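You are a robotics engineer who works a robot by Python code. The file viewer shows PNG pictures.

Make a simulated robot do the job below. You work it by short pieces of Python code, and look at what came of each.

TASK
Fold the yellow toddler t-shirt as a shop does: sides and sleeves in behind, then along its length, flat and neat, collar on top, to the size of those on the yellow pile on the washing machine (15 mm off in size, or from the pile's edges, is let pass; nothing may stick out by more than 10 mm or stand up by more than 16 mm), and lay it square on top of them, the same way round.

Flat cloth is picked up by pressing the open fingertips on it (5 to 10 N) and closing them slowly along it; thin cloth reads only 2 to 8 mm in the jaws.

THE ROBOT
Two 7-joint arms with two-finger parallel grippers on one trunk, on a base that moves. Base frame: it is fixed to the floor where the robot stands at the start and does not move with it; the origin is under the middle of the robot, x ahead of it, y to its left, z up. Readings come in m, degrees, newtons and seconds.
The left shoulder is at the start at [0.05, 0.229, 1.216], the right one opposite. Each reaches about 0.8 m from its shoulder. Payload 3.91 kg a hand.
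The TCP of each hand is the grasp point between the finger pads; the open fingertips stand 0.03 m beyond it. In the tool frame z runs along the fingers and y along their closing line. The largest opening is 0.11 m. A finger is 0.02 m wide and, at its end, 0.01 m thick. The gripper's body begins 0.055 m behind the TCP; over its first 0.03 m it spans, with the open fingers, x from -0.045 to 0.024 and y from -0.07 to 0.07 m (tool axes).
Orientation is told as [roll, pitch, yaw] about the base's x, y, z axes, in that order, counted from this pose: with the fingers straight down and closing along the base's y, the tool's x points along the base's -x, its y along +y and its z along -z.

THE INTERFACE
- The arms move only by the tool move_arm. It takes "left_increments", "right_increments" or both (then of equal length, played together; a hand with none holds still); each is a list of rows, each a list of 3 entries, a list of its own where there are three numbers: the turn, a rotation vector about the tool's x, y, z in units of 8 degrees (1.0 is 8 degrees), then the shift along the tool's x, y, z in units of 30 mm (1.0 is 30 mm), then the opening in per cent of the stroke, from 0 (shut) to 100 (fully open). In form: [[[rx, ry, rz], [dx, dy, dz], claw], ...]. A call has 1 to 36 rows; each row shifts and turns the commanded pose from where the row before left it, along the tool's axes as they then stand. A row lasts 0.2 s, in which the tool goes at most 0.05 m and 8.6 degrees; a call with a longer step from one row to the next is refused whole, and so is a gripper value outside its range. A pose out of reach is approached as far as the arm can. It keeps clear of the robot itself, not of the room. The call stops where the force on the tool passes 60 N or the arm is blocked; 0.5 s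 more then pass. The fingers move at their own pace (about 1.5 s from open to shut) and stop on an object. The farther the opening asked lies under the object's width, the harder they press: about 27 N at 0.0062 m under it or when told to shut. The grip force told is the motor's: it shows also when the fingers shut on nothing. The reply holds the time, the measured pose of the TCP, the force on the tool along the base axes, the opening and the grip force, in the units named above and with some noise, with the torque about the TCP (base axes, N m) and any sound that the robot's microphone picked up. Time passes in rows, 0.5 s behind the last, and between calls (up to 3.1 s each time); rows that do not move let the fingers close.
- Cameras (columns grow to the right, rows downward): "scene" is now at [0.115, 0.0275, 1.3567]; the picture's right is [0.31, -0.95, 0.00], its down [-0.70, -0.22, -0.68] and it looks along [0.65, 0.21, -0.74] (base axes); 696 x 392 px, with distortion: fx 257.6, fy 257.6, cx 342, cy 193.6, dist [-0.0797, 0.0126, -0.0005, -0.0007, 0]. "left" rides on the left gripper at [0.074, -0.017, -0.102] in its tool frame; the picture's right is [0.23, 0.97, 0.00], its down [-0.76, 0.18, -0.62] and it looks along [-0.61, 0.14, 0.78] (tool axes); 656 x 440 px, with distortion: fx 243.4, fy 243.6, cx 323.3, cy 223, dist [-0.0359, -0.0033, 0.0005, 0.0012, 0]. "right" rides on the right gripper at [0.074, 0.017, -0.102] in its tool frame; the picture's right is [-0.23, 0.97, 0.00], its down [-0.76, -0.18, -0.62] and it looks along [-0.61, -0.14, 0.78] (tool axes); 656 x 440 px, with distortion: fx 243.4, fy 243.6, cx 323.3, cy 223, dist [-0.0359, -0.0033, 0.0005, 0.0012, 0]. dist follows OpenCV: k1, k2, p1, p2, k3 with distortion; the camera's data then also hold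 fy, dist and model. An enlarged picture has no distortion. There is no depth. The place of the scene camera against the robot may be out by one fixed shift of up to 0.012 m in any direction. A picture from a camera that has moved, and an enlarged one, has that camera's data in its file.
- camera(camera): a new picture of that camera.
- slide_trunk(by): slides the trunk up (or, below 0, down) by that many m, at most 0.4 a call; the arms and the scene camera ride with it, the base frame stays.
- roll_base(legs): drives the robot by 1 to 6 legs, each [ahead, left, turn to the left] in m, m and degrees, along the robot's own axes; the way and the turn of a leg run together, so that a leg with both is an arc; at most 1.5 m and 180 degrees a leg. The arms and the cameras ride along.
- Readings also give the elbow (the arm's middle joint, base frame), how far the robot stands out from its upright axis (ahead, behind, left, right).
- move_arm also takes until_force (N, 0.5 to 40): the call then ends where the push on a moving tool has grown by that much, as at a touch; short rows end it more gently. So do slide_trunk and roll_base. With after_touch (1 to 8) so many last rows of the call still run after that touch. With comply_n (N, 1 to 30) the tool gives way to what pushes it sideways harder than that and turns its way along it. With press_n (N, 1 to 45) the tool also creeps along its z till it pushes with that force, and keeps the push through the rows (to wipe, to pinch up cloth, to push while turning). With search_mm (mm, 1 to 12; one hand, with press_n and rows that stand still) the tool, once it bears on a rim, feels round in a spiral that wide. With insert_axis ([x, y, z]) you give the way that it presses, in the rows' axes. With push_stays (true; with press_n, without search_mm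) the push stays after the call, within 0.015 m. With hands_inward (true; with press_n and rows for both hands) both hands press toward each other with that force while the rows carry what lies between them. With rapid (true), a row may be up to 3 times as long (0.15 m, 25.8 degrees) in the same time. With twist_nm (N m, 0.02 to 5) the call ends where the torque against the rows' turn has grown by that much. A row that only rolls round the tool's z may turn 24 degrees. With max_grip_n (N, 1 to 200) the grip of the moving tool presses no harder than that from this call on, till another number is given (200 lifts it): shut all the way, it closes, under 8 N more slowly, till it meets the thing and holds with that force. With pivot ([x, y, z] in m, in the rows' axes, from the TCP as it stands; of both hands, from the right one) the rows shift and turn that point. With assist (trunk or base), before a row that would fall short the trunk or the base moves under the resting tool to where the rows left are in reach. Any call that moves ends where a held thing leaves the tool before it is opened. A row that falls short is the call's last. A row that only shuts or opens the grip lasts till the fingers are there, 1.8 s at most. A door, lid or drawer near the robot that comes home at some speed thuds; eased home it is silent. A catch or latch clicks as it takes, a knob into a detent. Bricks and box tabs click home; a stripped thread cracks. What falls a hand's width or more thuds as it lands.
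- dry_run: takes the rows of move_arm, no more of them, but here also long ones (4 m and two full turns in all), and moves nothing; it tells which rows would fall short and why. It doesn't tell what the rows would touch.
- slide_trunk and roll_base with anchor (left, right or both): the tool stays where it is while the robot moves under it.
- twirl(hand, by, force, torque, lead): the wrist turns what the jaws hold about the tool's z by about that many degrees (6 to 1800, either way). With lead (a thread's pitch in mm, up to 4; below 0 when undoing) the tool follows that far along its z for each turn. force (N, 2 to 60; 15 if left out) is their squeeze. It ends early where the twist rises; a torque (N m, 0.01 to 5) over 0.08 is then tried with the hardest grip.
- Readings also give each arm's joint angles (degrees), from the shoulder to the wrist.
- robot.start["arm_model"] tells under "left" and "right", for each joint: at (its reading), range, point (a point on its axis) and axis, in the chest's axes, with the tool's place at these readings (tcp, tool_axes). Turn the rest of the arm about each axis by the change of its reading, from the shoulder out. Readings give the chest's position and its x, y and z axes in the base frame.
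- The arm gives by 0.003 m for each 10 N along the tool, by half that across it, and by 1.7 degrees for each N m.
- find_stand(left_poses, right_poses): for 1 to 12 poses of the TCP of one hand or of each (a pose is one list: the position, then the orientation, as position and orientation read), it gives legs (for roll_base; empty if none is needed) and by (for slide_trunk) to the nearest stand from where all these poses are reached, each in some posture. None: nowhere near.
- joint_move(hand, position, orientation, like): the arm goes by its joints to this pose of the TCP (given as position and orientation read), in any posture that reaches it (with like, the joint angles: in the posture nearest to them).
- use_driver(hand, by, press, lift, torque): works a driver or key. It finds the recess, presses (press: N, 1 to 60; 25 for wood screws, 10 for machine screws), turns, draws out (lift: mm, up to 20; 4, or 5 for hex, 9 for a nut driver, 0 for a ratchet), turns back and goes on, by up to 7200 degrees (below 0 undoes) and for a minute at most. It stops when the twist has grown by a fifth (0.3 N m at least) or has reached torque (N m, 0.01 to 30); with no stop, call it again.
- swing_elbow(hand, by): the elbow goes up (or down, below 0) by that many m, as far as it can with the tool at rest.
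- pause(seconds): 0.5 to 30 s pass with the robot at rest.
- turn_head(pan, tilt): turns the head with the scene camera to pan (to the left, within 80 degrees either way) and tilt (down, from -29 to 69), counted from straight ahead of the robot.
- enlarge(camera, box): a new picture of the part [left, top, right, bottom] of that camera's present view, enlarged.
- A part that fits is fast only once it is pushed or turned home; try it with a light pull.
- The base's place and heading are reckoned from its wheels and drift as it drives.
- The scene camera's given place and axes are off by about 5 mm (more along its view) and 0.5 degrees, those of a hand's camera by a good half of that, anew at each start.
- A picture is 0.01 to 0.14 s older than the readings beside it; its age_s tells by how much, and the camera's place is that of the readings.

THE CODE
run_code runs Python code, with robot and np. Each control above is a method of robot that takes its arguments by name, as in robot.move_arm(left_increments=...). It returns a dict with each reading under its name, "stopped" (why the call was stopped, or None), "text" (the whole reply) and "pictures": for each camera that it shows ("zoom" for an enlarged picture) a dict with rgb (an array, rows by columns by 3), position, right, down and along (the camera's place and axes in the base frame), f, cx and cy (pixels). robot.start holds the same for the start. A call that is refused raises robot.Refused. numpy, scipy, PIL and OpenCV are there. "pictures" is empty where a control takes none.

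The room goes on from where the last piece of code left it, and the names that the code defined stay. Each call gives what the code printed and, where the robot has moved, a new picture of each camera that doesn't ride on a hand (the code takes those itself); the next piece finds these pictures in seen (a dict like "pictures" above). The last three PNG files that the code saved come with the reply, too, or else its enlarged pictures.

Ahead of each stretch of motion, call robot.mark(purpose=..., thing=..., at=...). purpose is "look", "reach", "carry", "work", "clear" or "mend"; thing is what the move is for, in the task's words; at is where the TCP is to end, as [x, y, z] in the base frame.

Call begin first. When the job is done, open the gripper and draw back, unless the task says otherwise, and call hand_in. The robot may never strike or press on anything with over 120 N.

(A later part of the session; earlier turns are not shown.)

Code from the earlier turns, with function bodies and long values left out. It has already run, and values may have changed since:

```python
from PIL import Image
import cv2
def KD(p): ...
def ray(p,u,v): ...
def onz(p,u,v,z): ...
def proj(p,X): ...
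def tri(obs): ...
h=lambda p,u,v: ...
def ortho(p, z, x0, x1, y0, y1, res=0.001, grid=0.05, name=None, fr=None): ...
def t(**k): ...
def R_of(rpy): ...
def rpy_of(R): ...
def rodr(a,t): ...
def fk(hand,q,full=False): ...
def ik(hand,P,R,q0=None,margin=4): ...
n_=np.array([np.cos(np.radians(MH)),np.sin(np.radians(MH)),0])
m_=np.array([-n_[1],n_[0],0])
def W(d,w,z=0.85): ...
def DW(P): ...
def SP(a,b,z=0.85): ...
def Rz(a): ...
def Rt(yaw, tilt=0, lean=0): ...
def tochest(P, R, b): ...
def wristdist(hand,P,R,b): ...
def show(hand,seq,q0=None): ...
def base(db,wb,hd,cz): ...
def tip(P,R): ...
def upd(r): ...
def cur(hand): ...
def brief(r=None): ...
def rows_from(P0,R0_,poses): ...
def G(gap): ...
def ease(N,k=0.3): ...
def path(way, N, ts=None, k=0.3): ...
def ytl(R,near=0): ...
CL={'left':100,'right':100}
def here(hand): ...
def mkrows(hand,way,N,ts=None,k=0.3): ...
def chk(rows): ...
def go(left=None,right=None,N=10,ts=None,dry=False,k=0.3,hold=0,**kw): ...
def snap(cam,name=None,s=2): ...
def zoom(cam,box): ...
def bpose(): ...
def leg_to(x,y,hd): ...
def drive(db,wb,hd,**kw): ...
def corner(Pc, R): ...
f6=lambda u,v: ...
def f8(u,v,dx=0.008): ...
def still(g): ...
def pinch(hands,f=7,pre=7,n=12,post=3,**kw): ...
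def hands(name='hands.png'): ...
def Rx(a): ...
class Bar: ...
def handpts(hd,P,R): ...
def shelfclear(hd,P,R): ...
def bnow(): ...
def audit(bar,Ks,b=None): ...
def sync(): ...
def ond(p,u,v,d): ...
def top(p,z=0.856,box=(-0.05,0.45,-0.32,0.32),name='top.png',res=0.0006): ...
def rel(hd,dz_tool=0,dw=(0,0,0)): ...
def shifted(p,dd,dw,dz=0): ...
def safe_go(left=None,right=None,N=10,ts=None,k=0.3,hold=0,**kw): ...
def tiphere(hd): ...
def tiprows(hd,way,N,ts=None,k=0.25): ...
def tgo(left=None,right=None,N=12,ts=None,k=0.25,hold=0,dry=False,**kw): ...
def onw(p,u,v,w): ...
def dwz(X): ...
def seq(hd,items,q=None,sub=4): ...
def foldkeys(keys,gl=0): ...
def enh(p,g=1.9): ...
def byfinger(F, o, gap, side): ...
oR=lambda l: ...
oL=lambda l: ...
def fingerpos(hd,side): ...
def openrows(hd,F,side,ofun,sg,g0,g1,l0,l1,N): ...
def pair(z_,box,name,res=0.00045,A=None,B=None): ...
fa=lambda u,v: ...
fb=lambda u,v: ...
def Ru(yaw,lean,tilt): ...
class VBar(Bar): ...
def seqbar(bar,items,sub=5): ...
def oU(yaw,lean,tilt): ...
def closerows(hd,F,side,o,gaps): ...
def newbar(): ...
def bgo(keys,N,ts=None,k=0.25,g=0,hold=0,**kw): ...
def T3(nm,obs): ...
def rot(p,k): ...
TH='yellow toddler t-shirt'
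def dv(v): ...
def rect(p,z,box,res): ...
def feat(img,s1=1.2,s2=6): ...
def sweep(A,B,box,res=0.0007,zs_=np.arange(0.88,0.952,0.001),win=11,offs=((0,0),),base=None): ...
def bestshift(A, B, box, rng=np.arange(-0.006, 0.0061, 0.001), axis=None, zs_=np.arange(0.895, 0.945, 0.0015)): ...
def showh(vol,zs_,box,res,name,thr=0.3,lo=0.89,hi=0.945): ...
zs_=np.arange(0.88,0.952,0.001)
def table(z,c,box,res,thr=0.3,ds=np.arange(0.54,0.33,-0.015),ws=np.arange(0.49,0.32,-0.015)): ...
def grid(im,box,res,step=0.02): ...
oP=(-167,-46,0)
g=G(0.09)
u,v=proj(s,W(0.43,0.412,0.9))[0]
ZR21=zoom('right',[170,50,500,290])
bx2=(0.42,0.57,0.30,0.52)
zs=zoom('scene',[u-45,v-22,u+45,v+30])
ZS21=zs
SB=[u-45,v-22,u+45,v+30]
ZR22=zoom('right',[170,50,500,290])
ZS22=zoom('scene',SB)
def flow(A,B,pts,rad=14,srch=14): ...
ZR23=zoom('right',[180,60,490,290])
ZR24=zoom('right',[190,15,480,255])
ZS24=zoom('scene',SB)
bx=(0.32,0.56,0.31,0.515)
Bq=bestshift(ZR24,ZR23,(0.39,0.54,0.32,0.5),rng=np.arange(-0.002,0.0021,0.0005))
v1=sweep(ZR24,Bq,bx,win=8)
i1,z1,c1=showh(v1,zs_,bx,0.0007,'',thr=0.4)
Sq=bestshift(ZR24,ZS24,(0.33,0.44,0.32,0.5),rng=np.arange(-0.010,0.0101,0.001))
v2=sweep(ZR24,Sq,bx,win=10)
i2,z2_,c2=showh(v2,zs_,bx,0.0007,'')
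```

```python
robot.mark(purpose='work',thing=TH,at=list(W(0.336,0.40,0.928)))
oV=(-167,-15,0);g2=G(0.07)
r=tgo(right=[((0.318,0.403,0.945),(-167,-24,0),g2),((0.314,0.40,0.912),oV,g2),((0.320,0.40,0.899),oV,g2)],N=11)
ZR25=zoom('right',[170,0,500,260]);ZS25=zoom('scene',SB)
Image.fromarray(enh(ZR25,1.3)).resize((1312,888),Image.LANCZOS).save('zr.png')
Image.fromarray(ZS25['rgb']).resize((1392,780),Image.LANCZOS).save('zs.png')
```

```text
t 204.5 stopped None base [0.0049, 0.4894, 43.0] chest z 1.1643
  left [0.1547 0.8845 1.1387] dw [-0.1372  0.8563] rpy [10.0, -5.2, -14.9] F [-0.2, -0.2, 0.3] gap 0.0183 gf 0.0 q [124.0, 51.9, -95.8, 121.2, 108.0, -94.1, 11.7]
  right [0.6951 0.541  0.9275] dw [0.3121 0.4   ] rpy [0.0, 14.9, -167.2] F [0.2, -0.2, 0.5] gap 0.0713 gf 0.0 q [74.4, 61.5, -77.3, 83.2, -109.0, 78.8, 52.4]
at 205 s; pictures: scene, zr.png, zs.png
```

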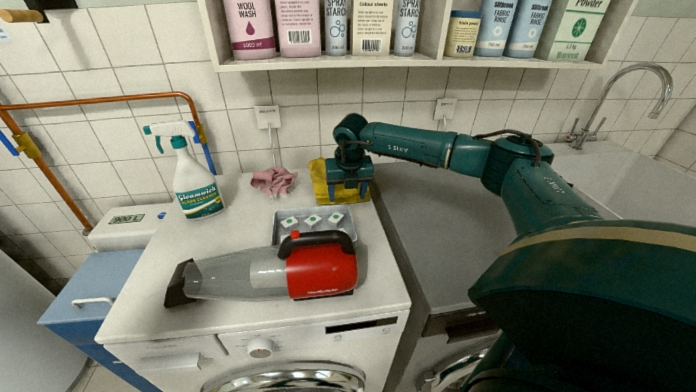

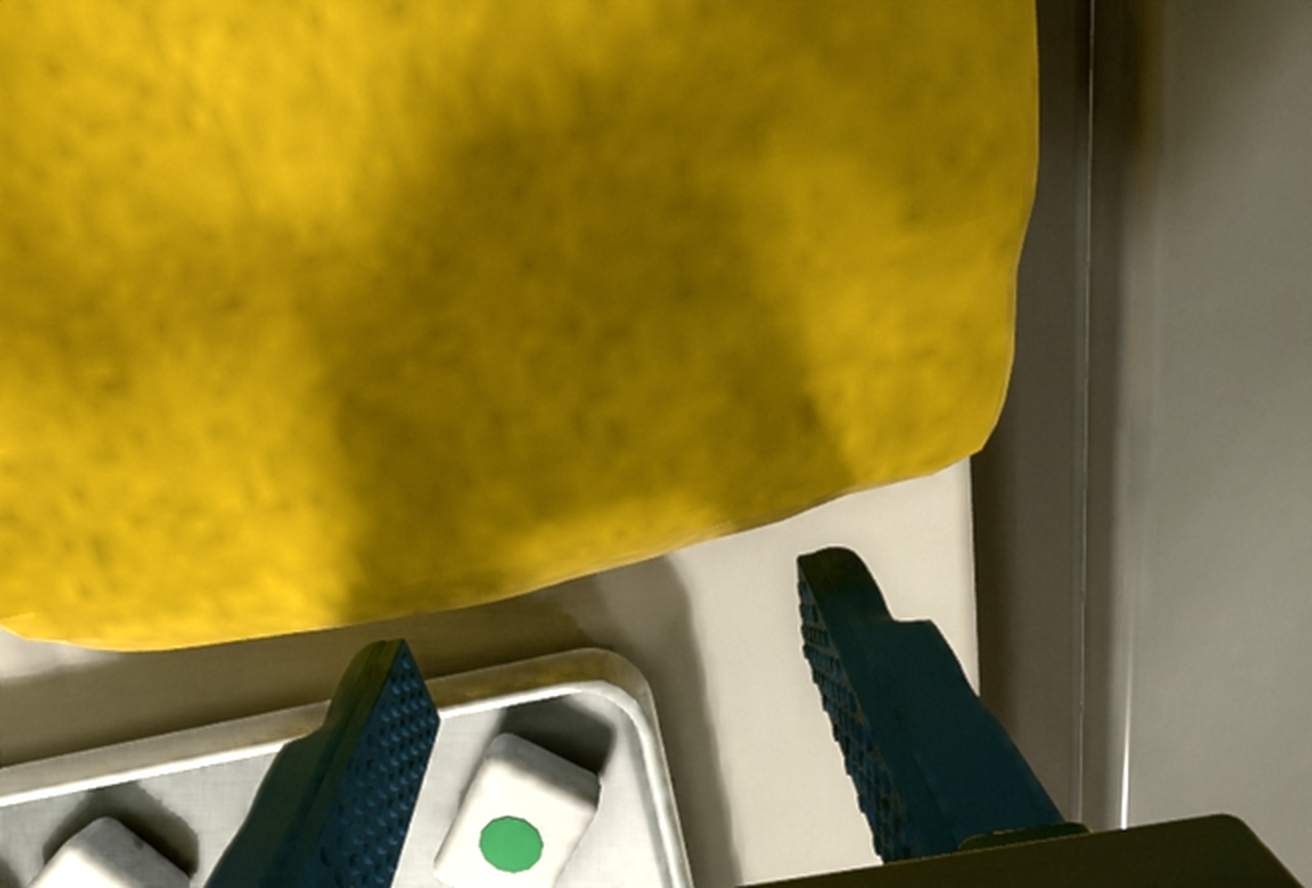

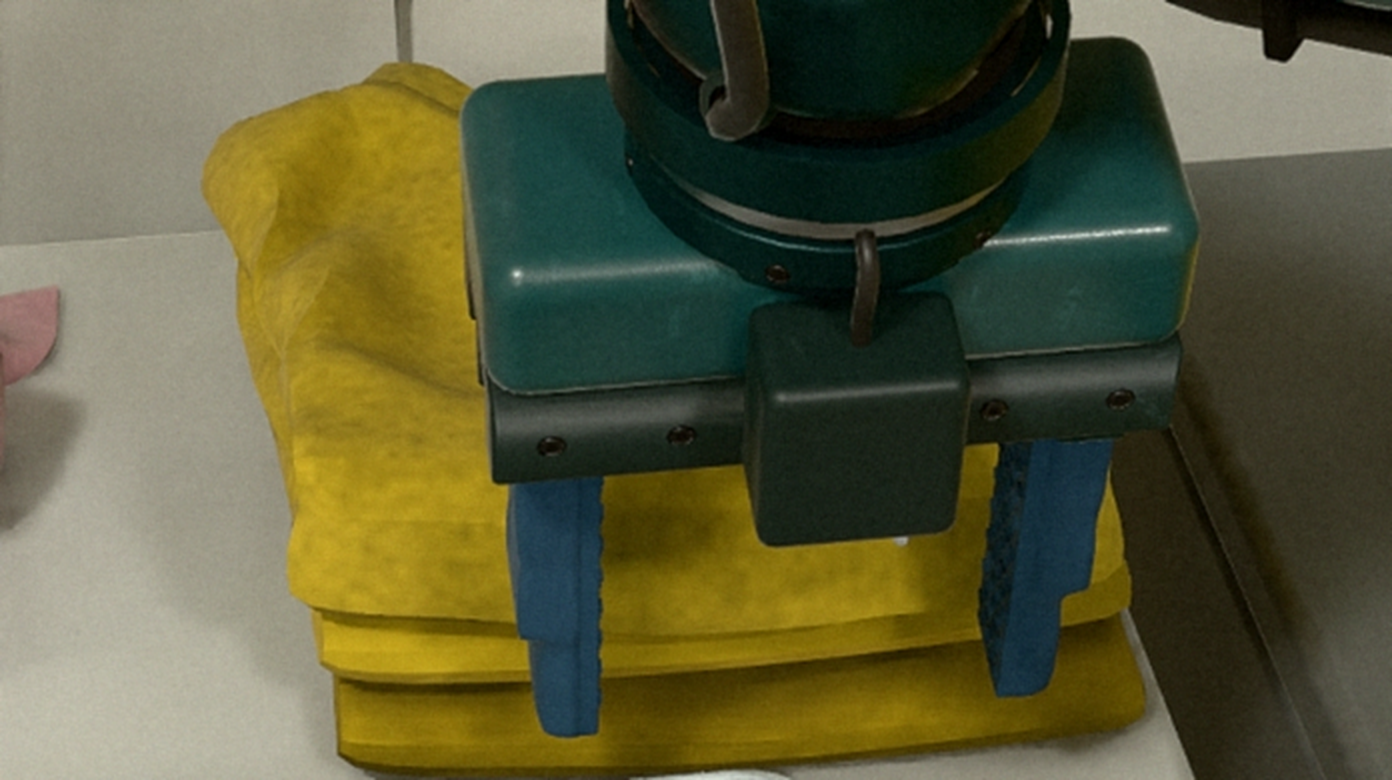

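```python
r=tgo(right=[((0.341,0.40,0.8995),oV,g2)],N=7)
ZR26=zoom('right',[170,0,500,260]);ZS26=zoom('scene',SB)
Image.fromarray(enh(ZR26,1.3)).resize((1312,888),Image.LANCZOS).save('zr.png')
Image.fromarray(ZS26['rgb']).resize((1392,780),Image.LANCZOS).save('zs.png')
flow(ZS25,ZS26,{'p2L':(325,662,0.885),'p1L':(340,745,0.86),'p1R':(1140,710,0.857),'noseL':(297,598,0.9),'topL':(380,470,0.925),'midL':(340,345,0.925),'farL':(225,128,0.915),'collar':(400,70,0.92)},srch=24)
```

```text
t 206.6 stopped None base [0.0049, 0.4894, 43.0] chest z 1.1643
  left [0.1547 0.8845 1.1388] dw [-0.1372  0.8563] rpy [10.0, -5.2, -14.9] F [-0.2, -0.2, 0.3] gap 0.0183 gf 0.0 q [124.0, 51.9, -95.8, 121.2, 108.0, -94.1, 11.7]
  right [0.7156 0.5458 0.9291] dw [0.3331 0.4001] rpy [0.0, 14.7, -166.6] F [0.0, -0.4, 0.4] gap 0.0682 gf 0.6 q [75.1, 58.7, -76.9, 76.5, -108.4, 78.5, 47.7]
p2L (np.int64(0), np.int64(0)) 0.99 [ 0.1 -0.1]
p1L (np.int64(0), np.int64(0)) 0.99 [ 0.1 -0.1]
p1R (np.int64(0), np.int64(2)) 0.92 [-0.6  0. ]
noseL (np.int64(6), np.int64(-4)) 0.86 [ 1.2 -1.3]
topL (np.int64(30), np.int64(-44)) 0.79 [14.1 -6.7]
midL (np.int64(-8), np.int64(-2)) 0.94 [1.1 1.4]
farL (np.int64(0), np.int64(0)) 0.94 [ 0.2 -0.1]
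collar (np.int64(0), np.int64(0)) 0.98 [ 0.2 -0.1]
at 207 s; pictures: scene, zr.png, zs.png
```

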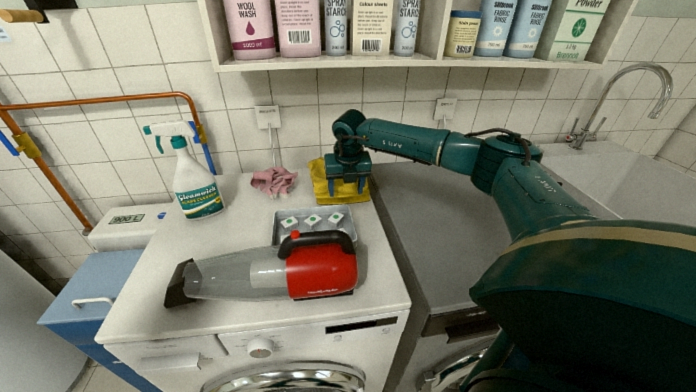

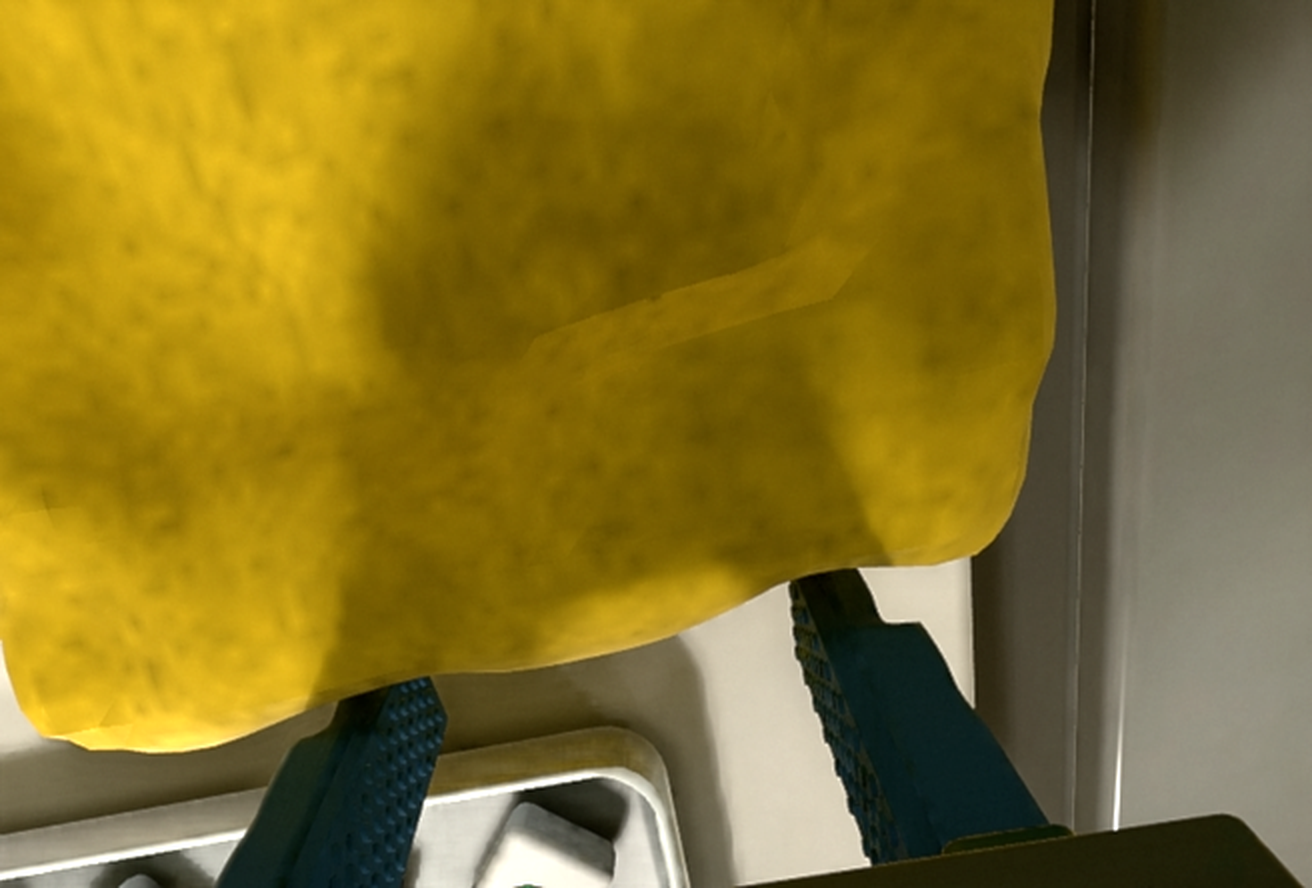

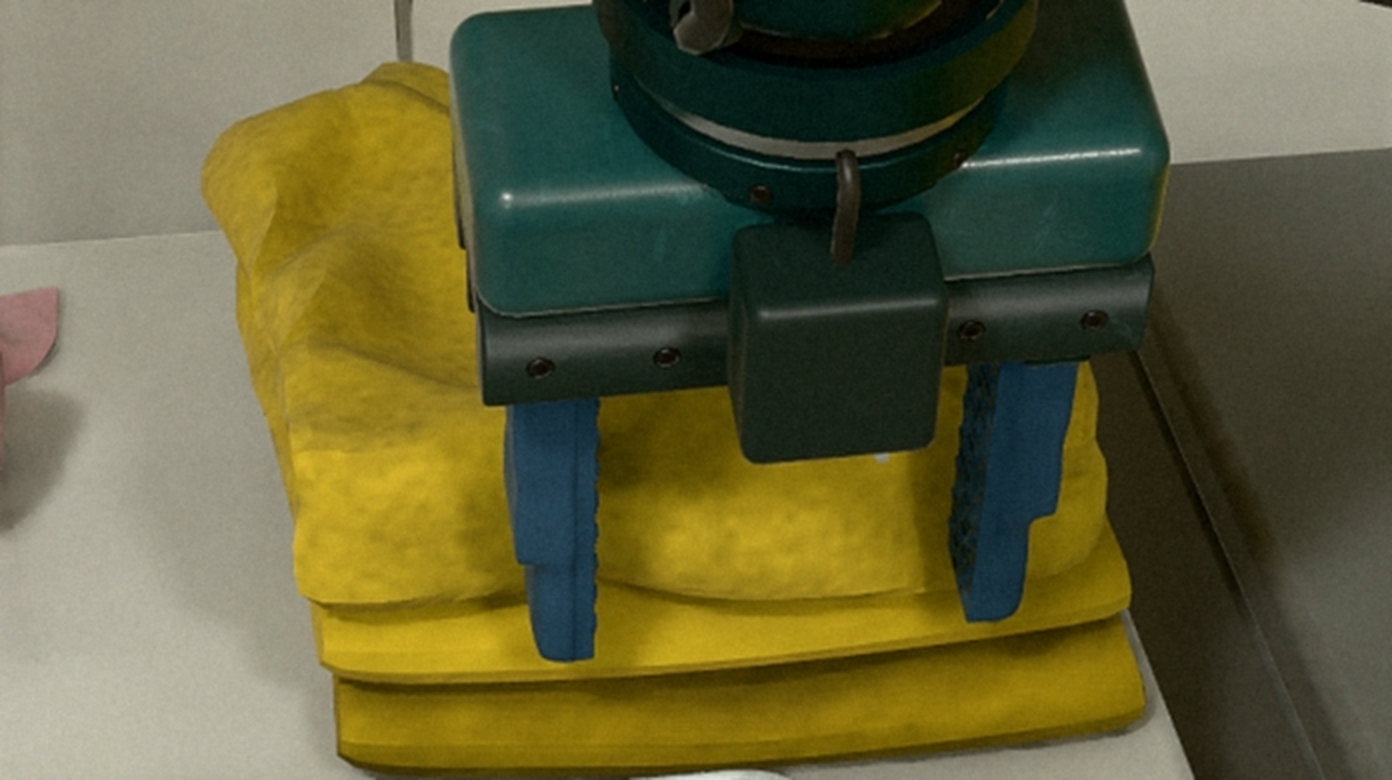

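```python
robot.mark(purpose='work',thing=TH,at=list(W(0.356,0.412,0.935)))
g3=G(0.108)
r=tgo(right=[((0.334,0.402,0.915),oV,g2),((0.342,0.409,0.946),oV,G(0.095)),((0.364,0.412,0.944),oV,g3)],N=9)
ZR27=zoom('right',[120,0,540,280]);ZS27=zoom('scene',SB)
r=tgo(right=[((0.366,0.412,0.892),oV,g3)],N=11,k=0.05,until_force=7)
print(tiphere('right'))
ZR28=zoom('right',[120,0,540,280]);ZS28=zoom('scene',SB)
Image.fromarray(np.hstack([enh(ZR27,1.3),enh(ZR28,1.3)])).save('zr.png')
Image.fromarray(np.hstack([ZS27['rgb'],ZS28['rgb']])).save('zs.png')
```

```text
t 208.8 stopped None base [0.0049, 0.4894, 43.0] chest z 1.1643
  left [0.1547 0.8844 1.1388] dw [-0.1372  0.8562] rpy [10.0, -5.2, -14.9] F [-0.2, -0.2, 0.3] gap 0.0183 gf 0.0 q [124.0, 51.9, -95.8, 121.2, 108.0, -94.1, 11.7]
  right [0.7345 0.5626 0.9728] dw [0.3553 0.4122] rpy [-0.1, 15.2, -167.1] F [-0.1, -0.2, 0.4] gap 0.1058 gf 0.0 q [80.2, 54.3, -75.2, 69.6, -108.4, 83.5, 44.6]
t 211.3 stopped stopped in row 10 (right hand): the force on the tool changed by as much as was asked; the commanded pose now lies on the row's line, as far along as the tool got base [0.0049, 0.4894, 43.0] chest z 1.1636
  left [0.1542 0.8844 1.1389] dw [-0.1377  0.8563] rpy [10.0, -5.2, -14.9] F [0.0, -0.3, 0.3] gap 0.0183 gf 0.1 q [124.1, 51.8, -95.7, 121.1, 108.0, -94.2, 11.7]
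  right [0.7363 0.5634 0.9379] dw [0.3573 0.4126] rpy [-0.2, 15.5, -167.2] F [0.6, -0.4, 3.7] gap 0.1058 gf 0.0 q [78.3, 54.0, -78.6, 68.5, -107.8, 78.0, 45.2]
(array([0.3653, 0.4127, 0.909 ]), array([-167.2,  -15.5,   -0.2]), 98.18181818181819)
at 211 s; pictures: scene, zr.png, zs.png
```

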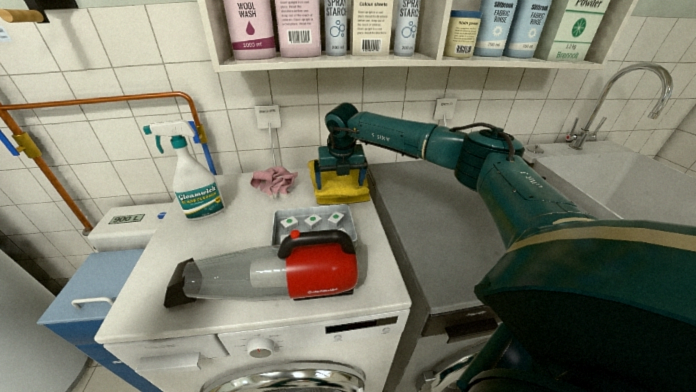

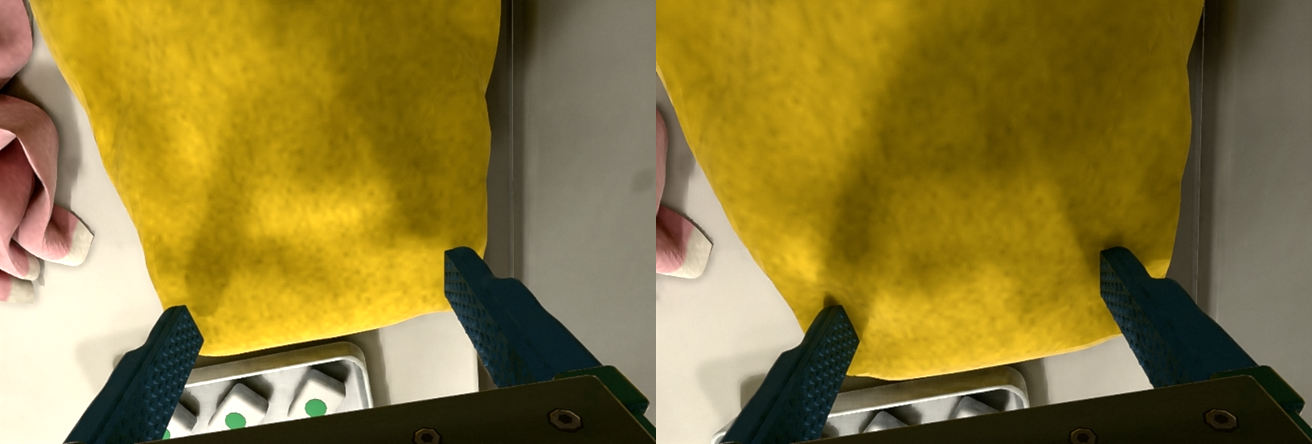

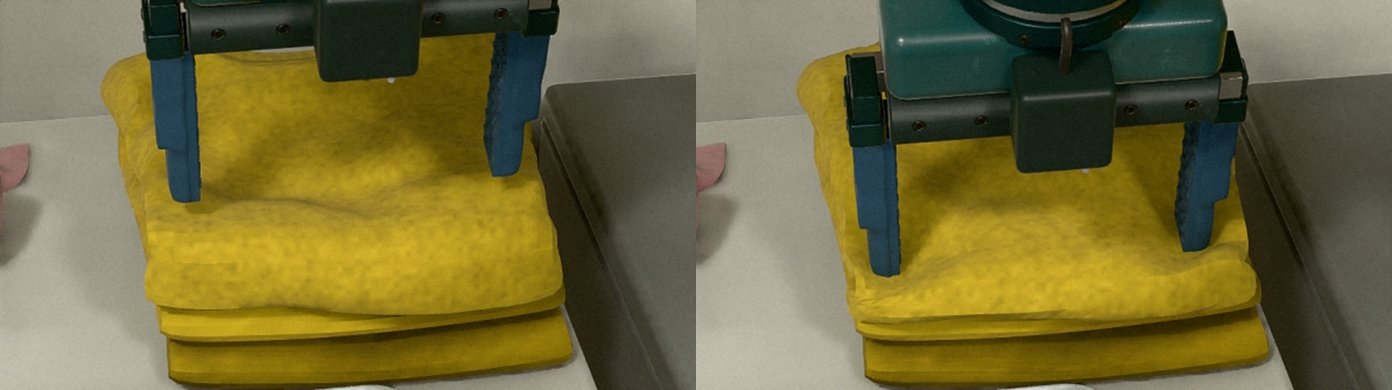

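```python
r=tgo(right=[((0.366,0.412,0.93),oV,g3),((0.385,0.412,0.965),(-167,-30,0),g3)],N=6)
ZR29=zoom('right',[150,0,510,270]);ZS29=zoom('scene',SB)
Image.fromarray(enh(ZR29,1.3)).resize((1312,888),Image.LANCZOS).save('zr.png')
Image.fromarray(ZS29['rgb']).resize((1392,780),Image.LANCZOS).save('zs.png')
flow(ZS24,ZS29,{'p2L':(325,662,0.885),'p1L':(340,745,0.86),'p1R':(1140,710,0.857)},srch=14)
Sq2=dict(ZS29,position=ZS29['position']+(Sq['position']-ZS24['position']))
bxn=(0.32,0.46,0.31,0.515)
Sq2=bestshift(ZR29,Sq2,(0.33,0.42,0.32,0.5),rng=np.arange(-0.003,0.0031,0.001),zs_=np.arange(0.885,0.935,0.0015))
v2=sweep(ZR29,Sq2,bxn,win=10);i2,z2_,c2=showh(v2,zs_,bxn,0.0007,'')
table(z2_,c2,bxn,0.0007,ds=np.arange(0.435,0.325,-0.015))
```

```text
t 212.9 stopped None base [0.0049, 0.4894, 43.0] chest z 1.1636
  left [0.1547 0.8844 1.1388] dw [-0.1372  0.8562] rpy [10.0, -5.2, -14.9] F [0.0, -0.2, 0.4] gap 0.0183 gf 0.0 q [124.1, 51.8, -95.7, 121.1, 108.1, -94.2, 11.7]
  right [0.7498 0.5654 0.9884] dw [0.3709 0.4115] rpy [0.2, 29.5, -166.8] F [0.4, -0.2, 1.0] gap 0.1058 gf 0.1 q [81.0, 58.7, -78.3, 79.2, -118.4, 74.3, 52.3]
p2L (np.int64(0), np.int64(-2)) 0.83 [-0. -0.]
p1L (np.int64(0), np.int64(-2)) 0.99 [-0. -0.]
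p1R (np.int64(0), np.int64(-2)) 0.98 [-0.  0.]
[0.388 0.437 0.499 0.544 0.545 0.499 0.421] 0.001
       490  475  460  445  430  415  400  385  370  355  340  325
0.435  906    .  913  910  910  911  912  913  916  914    .    .
0.420  910    .  910  909  910  912  914  918  917  915  916  884
0.405  900  923    .  909  909  912  915  918  918  915  916  882
0.390    .  920  947  910  909  910  913  916  916  914    .    .
0.375    .  920    .  915  914  912  913  916  914  913    .    .
0.360    .    .  948  915  915  914  914  914  914  913    .    .
0.345    .  890    .  949  914  914  913  914  913  913  903    .
0.330    .  890  889  888  887  887  896  893    .    .    .    .
at 213 s; pictures: scene, zr.png, zs.png
```

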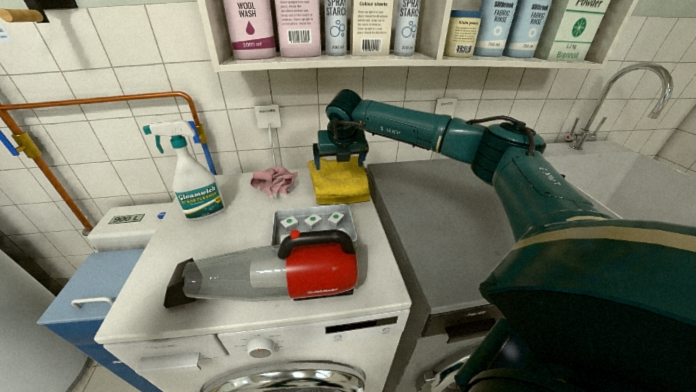

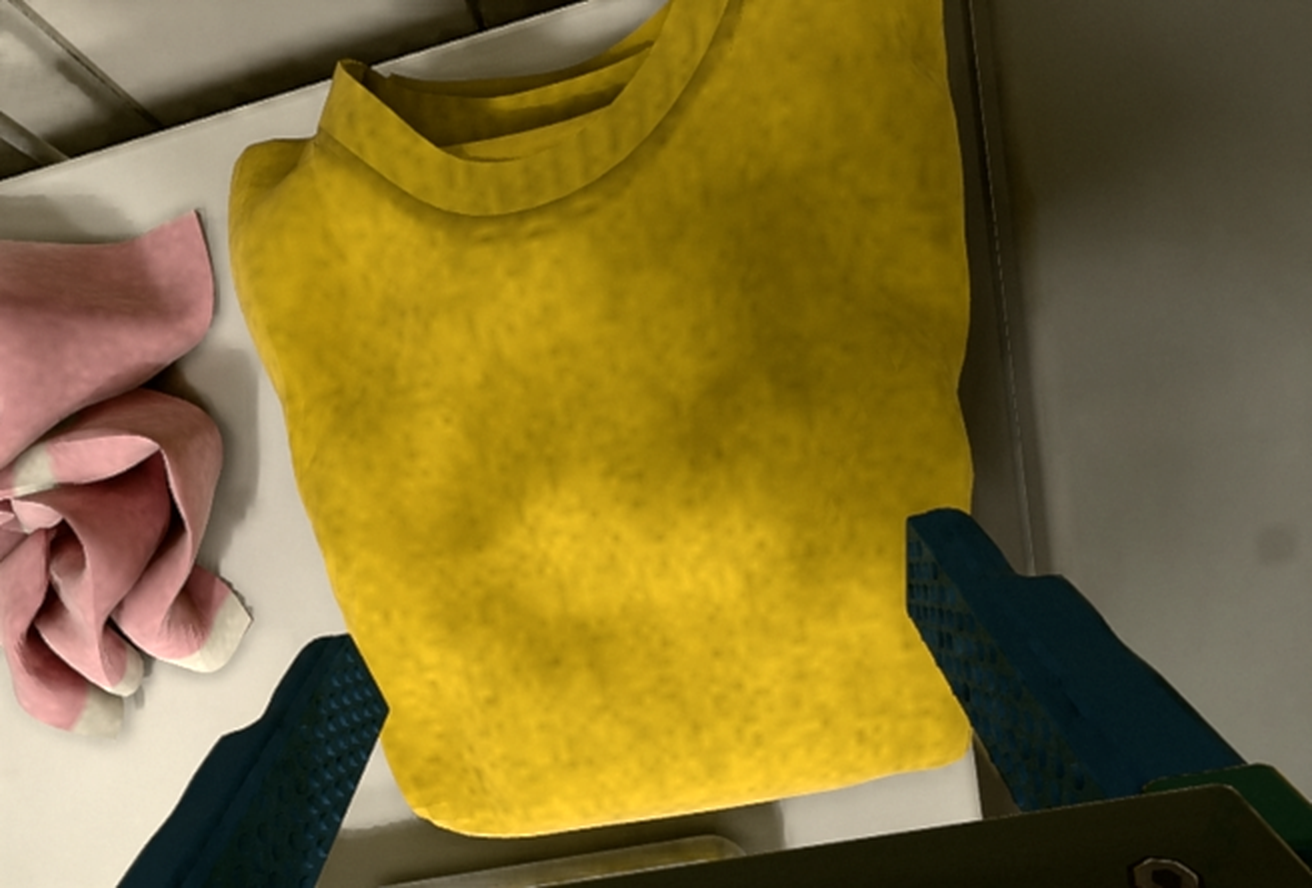

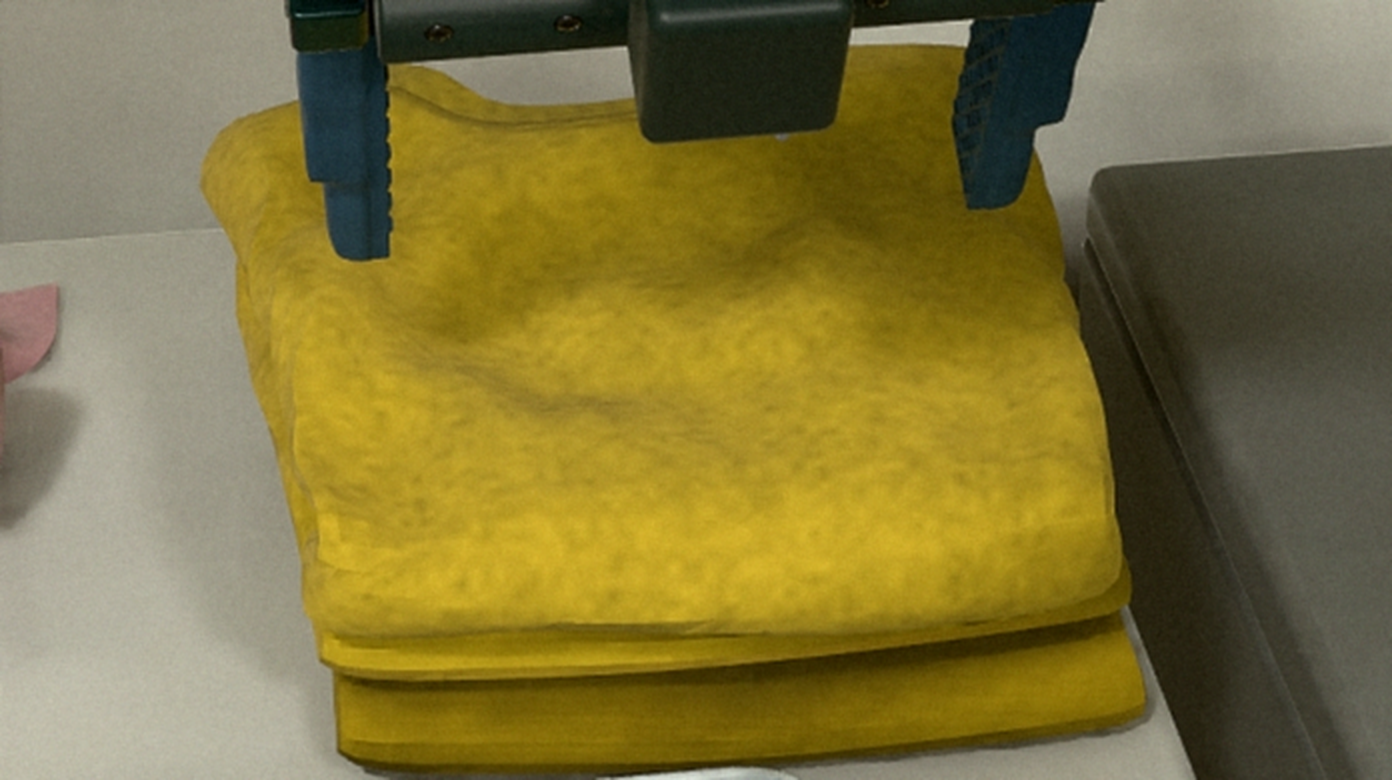

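```python
print(dwz(ZR29['position']))
bx=(0.31,0.57,0.30,0.52)
R29=snap('right');ZR29b=zoom('right',[170,0,500,150])
a=grid(enh({'rgb':rect(ZR29,0.908,bx,0.00035)},1.3),bx,0.00035);b=grid(enh({'rgb':rect(ZR29b,0.889,bx,0.00035)},1.3),bx,0.00035)
Image.fromarray(np.hstack([a,b])).save('rect.png')
# pile's near edge in the hand camera's frame, via the scene camera
for nm,(x,y) in {'p2 L':(325,664),'p2 ML':(500,679),'p2 M':(700,673),'p2 MR':(900,648),'p2 R':(1125,610),'p1 L':(342,752),'p1 M':(700,768),'p1 R':(1140,714),'nose L':(335,632),'nose M':(720,632),'nose R':(1100,594)}.items():
    print(nm,[DW(onz(Sq2,x/2,y/2,z)).round(3) for z in ((0.87,0.88) if 'p2' in nm else (0.85,0.86) if 'p1' in nm else (0.885,0.895))])
```

```text
[0.3847 0.3949 0.2586]
p2 L [array([0.361, 0.487]), array([0.347, 0.487])]
p2 ML [array([0.351, 0.453]), array([0.338, 0.454])]
p2 M [array([0.348, 0.415]), array([0.334, 0.416])]
p2 MR [array([0.35 , 0.374]), array([0.337, 0.377])]
p2 R [array([0.356, 0.328]), array([0.343, 0.331])]
p1 L [array([0.358, 0.485]), array([0.345, 0.485])]
p1 M [array([0.343, 0.415]), array([0.331, 0.417])]
p1 R [array([0.348, 0.325]), array([0.335, 0.329])]
nose L [array([0.351, 0.485]), array([0.337, 0.485])]
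nose M [array([0.34 , 0.412]), array([0.327, 0.414])]
nose R [array([0.342, 0.337]), array([0.329, 0.34 ])]
at 213 s; pictures: rect.png
```

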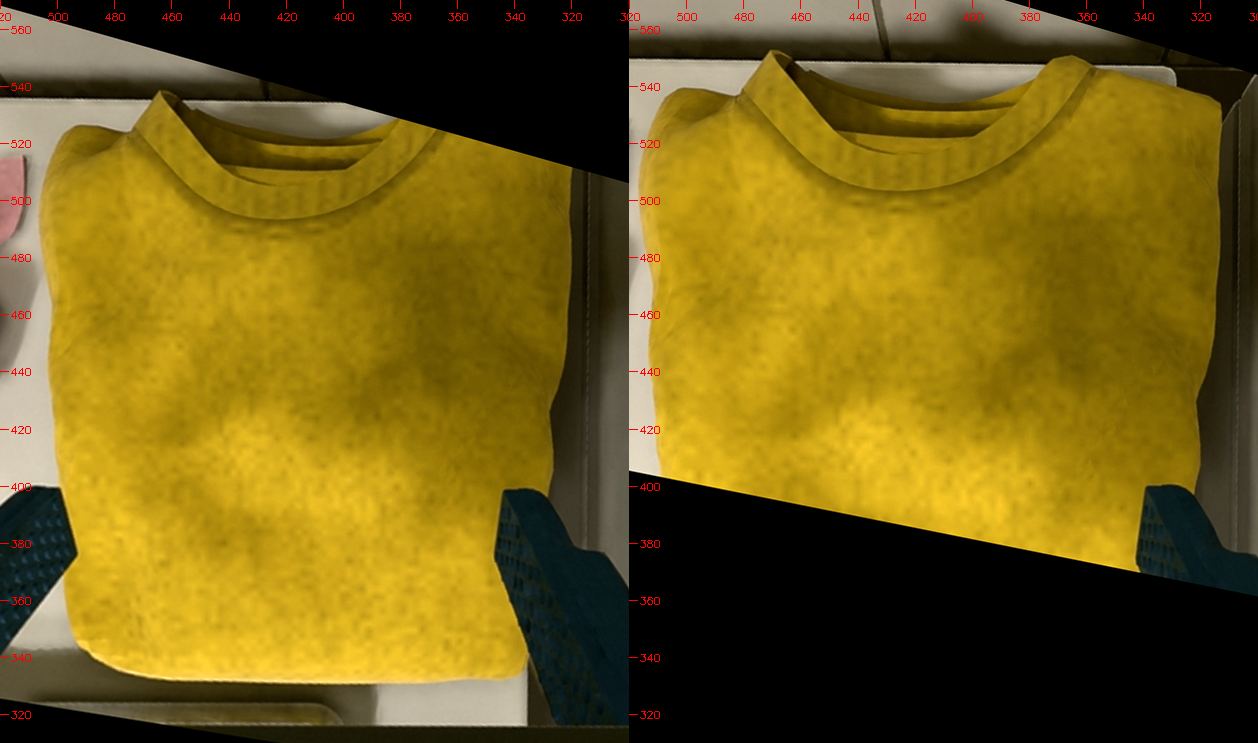

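```python
def resid(p,x,y,P):
    o,r=ray(p,x/2,y/2);v=P-o;e=v-(v@r)*r;return e
def show(e): return (np.array([e@n_,e@m_,e[2]])*1000).round(1)
# fingertip near-bottom edges (tilt 15 deg) in three scene pictures
obs=[(ZS25,570,737,(0.3198,0.400+0.0407,0.8985)),(ZS25,1018,697,(0.3198,0.400-0.0407,0.8985)),
     (ZS26,566,660,(0.3407,0.4001+0.0391,0.9001)),(ZS26,992,621,(0.3407,0.4001-0.0391,0.9001)),
     (ZS28,(886-696)*2,276*2,(0.3653,0.4127+0.058,0.909)),(ZS28,(1194-696)*2,251*2,(0.3653,0.4127-0.058,0.909))]
E=[]
for p,x,y,t in obs:
    e=resid(p,x,y,W(t[0]-0.0077,t[1],t[2]-0.002));E.append(e);print(show(e))
Em=np.mean(E,0);print('mean',show(Em),'Sq2 shift',show(Sq2['position']-ZS29['position']))
Sc=dict(ZS29,position=ZS29['position']+Em)
for nm,(x,y) in {'p2 L':(325,664),'p2 M':(700,673),'p2 R':(1125,610),'p1 L':(342,752),'p1 M':(700,768),'p1 R':(1140,714),'nose L':(335,632),'nose M':(720,632),'nose R':(1100,594)}.items():
    print(nm,[DW(onz(Sc,x/2,y/2,z)).round(3) for z in ((0.873,0.88) if 'p2' in nm else (0.852,0.86) if 'p1' in nm else (0.89,0.897))])
# washer top height from the pink cloth's corner and tray corner in two hand pictures and the scene
T3('pink corner hand',[h(ZR24,250,290),h(ZR29,197,210)]);T3('pink corner scene',[h(Sc,56,285),h(ZR29,197,210)])
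T3('pink tag',[h(ZR24,238,640),h(ZR29,252,620)])
v2=sweep(ZR29,bestshift(ZR29,Sc,(0.33,0.42,0.32,0.5),rng=np.arange(-0.003,0.0031,0.001),zs_=np.arange(0.885,0.945,0.0015)),bx:=(0.32,0.56,0.31,0.515),win=10);i2,z2_,c2=showh(v2,zs_,bx,0.0007,'')
table(z2_,c2,bx,0.0007)
```

```text
[  3.4 -11.2   5.7]
[ 2.6 -8.8  6.1]
[  3.1 -10.9   5.5]
[ 2.3 -7.8  5.4]
[  2.7 -12.1   4.4]
[ 1.6 -8.7  5.2]
mean [ 2.6 -9.9  5.4] Sq2 shift [-1.9 -7.7 -1.2]
p2 L [array([0.37 , 0.484]), array([0.361, 0.485])]
p2 M [array([0.357, 0.412]), array([0.348, 0.413])]
p2 R [array([0.366, 0.324]), array([0.356, 0.327])]
p1 L [array([0.368, 0.482]), array([0.358, 0.483])]
p1 M [array([0.353, 0.412]), array([0.343, 0.414])]
p1 R [array([0.358, 0.321]), array([0.348, 0.324])]
nose L [array([0.357, 0.482]), array([0.348, 0.482])]
nose M [array([0.347, 0.409]), array([0.337, 0.41 ])]
nose R [array([0.349, 0.334]), array([0.339, 0.337])]
pink corner hand [0.5447 0.5373] 0.8615 [0.0003, 0.0003]
pink corner scene [0.5457 0.5382] 0.8598 [0.0003, 0.0003]
pink tag [0.4139 0.5547] 0.8635 [0.0006, 0.0006]
[0.549 0.586 0.552 0.466 0.387 0.346 0.327] -0.002
       490  475  460  445  430  415  400  385  370  355  340  325
0.540    .    .    .    .    .    .    .    .    .    .    .    .
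0.525    .    .    .    .    .  882    .  897    .    .  883    .
0.510    .    .    .  913  913  914  905  896    .    .  887    .
0.495    .  889  928  927    .  914    .  889    .  930  930    .
0.480    .    .  928  928  930  931    .  918    .  929    .    .
0.465  911    .    .  929  930  931    .    .  927  927  891  900
0.450  912    .  925  926  925  926  924  926  926  926  892    .
0.435  913    .  925  921  921  922  923  925  927  926    .    .
0.420  913  927  921  919  921  923  925  928  928  926  928  884
0.405    .  928    .  919  919  922  926  928  928  926  927  880
0.390    .  926  925  919  919  920  923  926  927  924    .    .
0.375    .  924  925  924  923  921  923  925  924  923    .    .
0.360    .  921  924  924  924  923  923  923  923  923  887    .
0.345    .  898  908  923  923  922  922  922  922  922  903    .
0.330    .  886  898  881  880  881  880  884    .    .    .    .
at 213 s; pictures: none, as the robot has not moved
```

```python
robot.mark(purpose='work',thing=TH,at=list(W(0.445,0.412,0.937)))
oF=(-167,-35,0)
r=tgo(right=[((0.445,0.412,0.955),oF,g3),((0.458,0.412,0.940),oF,g3)],N=6)
r=tgo(right=[((0.458,0.412,0.896),oF,g3)],N=9,k=0.05,until_force=9)
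print(tiphere('right'))
SL=[SB[0]+8,SB[1]+2,SB[0]+48,SB[3]]
ZR30=zoom('right',[150,30,510,280]);ZS30=zoom('scene',SL)
r=upd(robot.move_arm(right_increments=[still(G(0.102)),still(G(0.098)),still(G(0.098))]));CL['right']=G(0.098);brief(r)
ZR31=zoom('right',[150,30,510,280]);ZS31=zoom('scene',SL)
Image.fromarray(np.hstack([enh(ZR30,1.3),enh(ZR31,1.3)])).save('zr.png')
Image.fromarray(np.hstack([enh(ZS30,1.3),enh(ZS31,1.3)])).save('zs.png')
```

```text
t 214.6 stopped None base [0.0049, 0.4894, 43.0] chest z 1.1636
  left [0.1547 0.8844 1.1388] dw [-0.1372  0.8562] rpy [10.0, -5.2, -14.9] F [0.1, -0.2, 0.4] gap 0.0183 gf 0.0 q [124.1, 51.8, -95.7, 121.1, 108.0, -94.2, 11.7]
  right [0.8177 0.5824 0.9654] dw [0.4409 0.4128] rpy [0.4, 35.0, -166.8] F [0.4, -0.1, 0.9] gap 0.1058 gf 0.0 q [79.2, 49.4, -78.3, 58.7, -121.7, 62.9, 44.4]
t 216.9 stopped stopped in row 9 (right hand): the force on the tool changed by as much as was asked; the commanded pose now lies on the row's line, as far along as the tool got base [0.0048, 0.4894, 43.0] chest z 1.1636
  left [0.1541 0.8844 1.1388] dw [-0.1378  0.8563] rpy [10.0, -5.2, -14.9] F [0.2, -0.1, 0.5] gap 0.0183 gf 0.1 q [124.0, 51.8, -95.7, 121.1, 108.0, -94.2, 11.7]
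  right [0.8176 0.582  0.9363] dw [0.4407 0.4124] rpy [0.0, 35.5, -167.0] F [0.9, -1.0, 5.4] gap 0.1058 gf 0.1 q [76.1, 49.0, -78.5, 57.8, -122.9, 59.1, 45.9]
(array([0.4581, 0.4124, 0.9119]), array([-167. ,  -35.5,    0. ]), 98.18181818181819)
t 217.9 stopped None base [0.0049, 0.4894, 43.0] chest z 1.1637
  left [0.1542 0.8844 1.1389] dw [-0.1377  0.8563] rpy [10.0, -5.2, -14.9] F [0.1, 0.1, 0.3] gap 0.0183 gf 0.1 q [124.1, 51.8, -95.7, 121.1, 108.0, -94.2, 11.7]
  right [0.8177 0.5815 0.936 ] dw [0.4407 0.4119] rpy [0.1, 35.5, -166.9] F [0.6, -0.8, 5.6] gap 0.0976 gf 1.2 q [76.0, 49.0, -78.5, 57.8, -122.8, 59.1, 45.8]
at 218 s; pictures: scene, zr.png, zs.png
```

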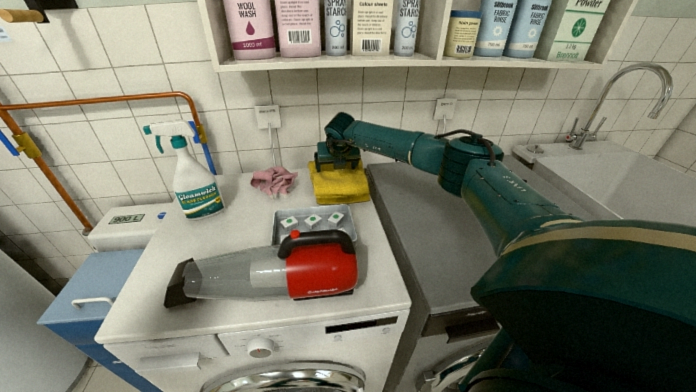

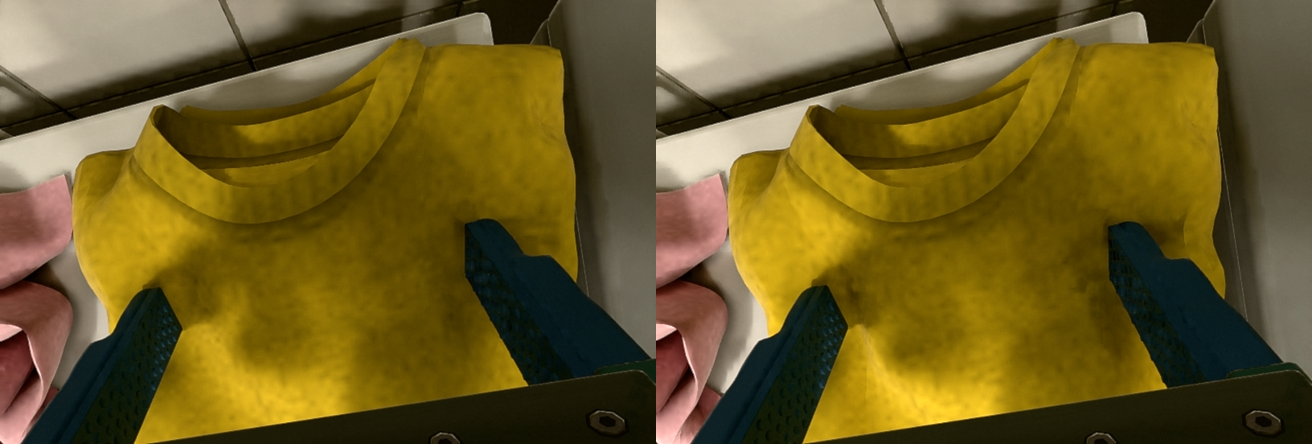

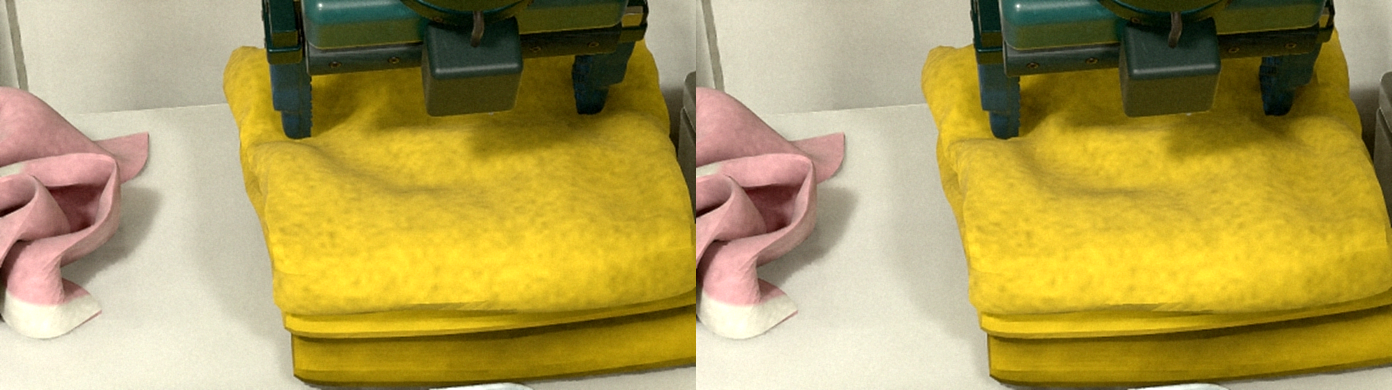

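```python
A=enh(ZS30,1.4)[30:260,200:380];B=enh(ZS31,1.4)[30:260,200:380]
D=np.clip(128+4*(B.astype(int)-A.astype(int)),0,255).astype(np.uint8)
Image.fromarray(np.hstack([A,B,D])).resize((540*3,230*3),Image.LANCZOS).save('zs.png')
A=enh(ZR30,1.4);B=enh(ZR31,1.4)
D=np.clip(128+3*(B.astype(int)-A.astype(int)),0,255).astype(np.uint8)
Image.fromarray(D).resize((1312,888),Image.LANCZOS).save('zr.png')
```

```text
at 218 s; pictures: zs.png, zr.png
```

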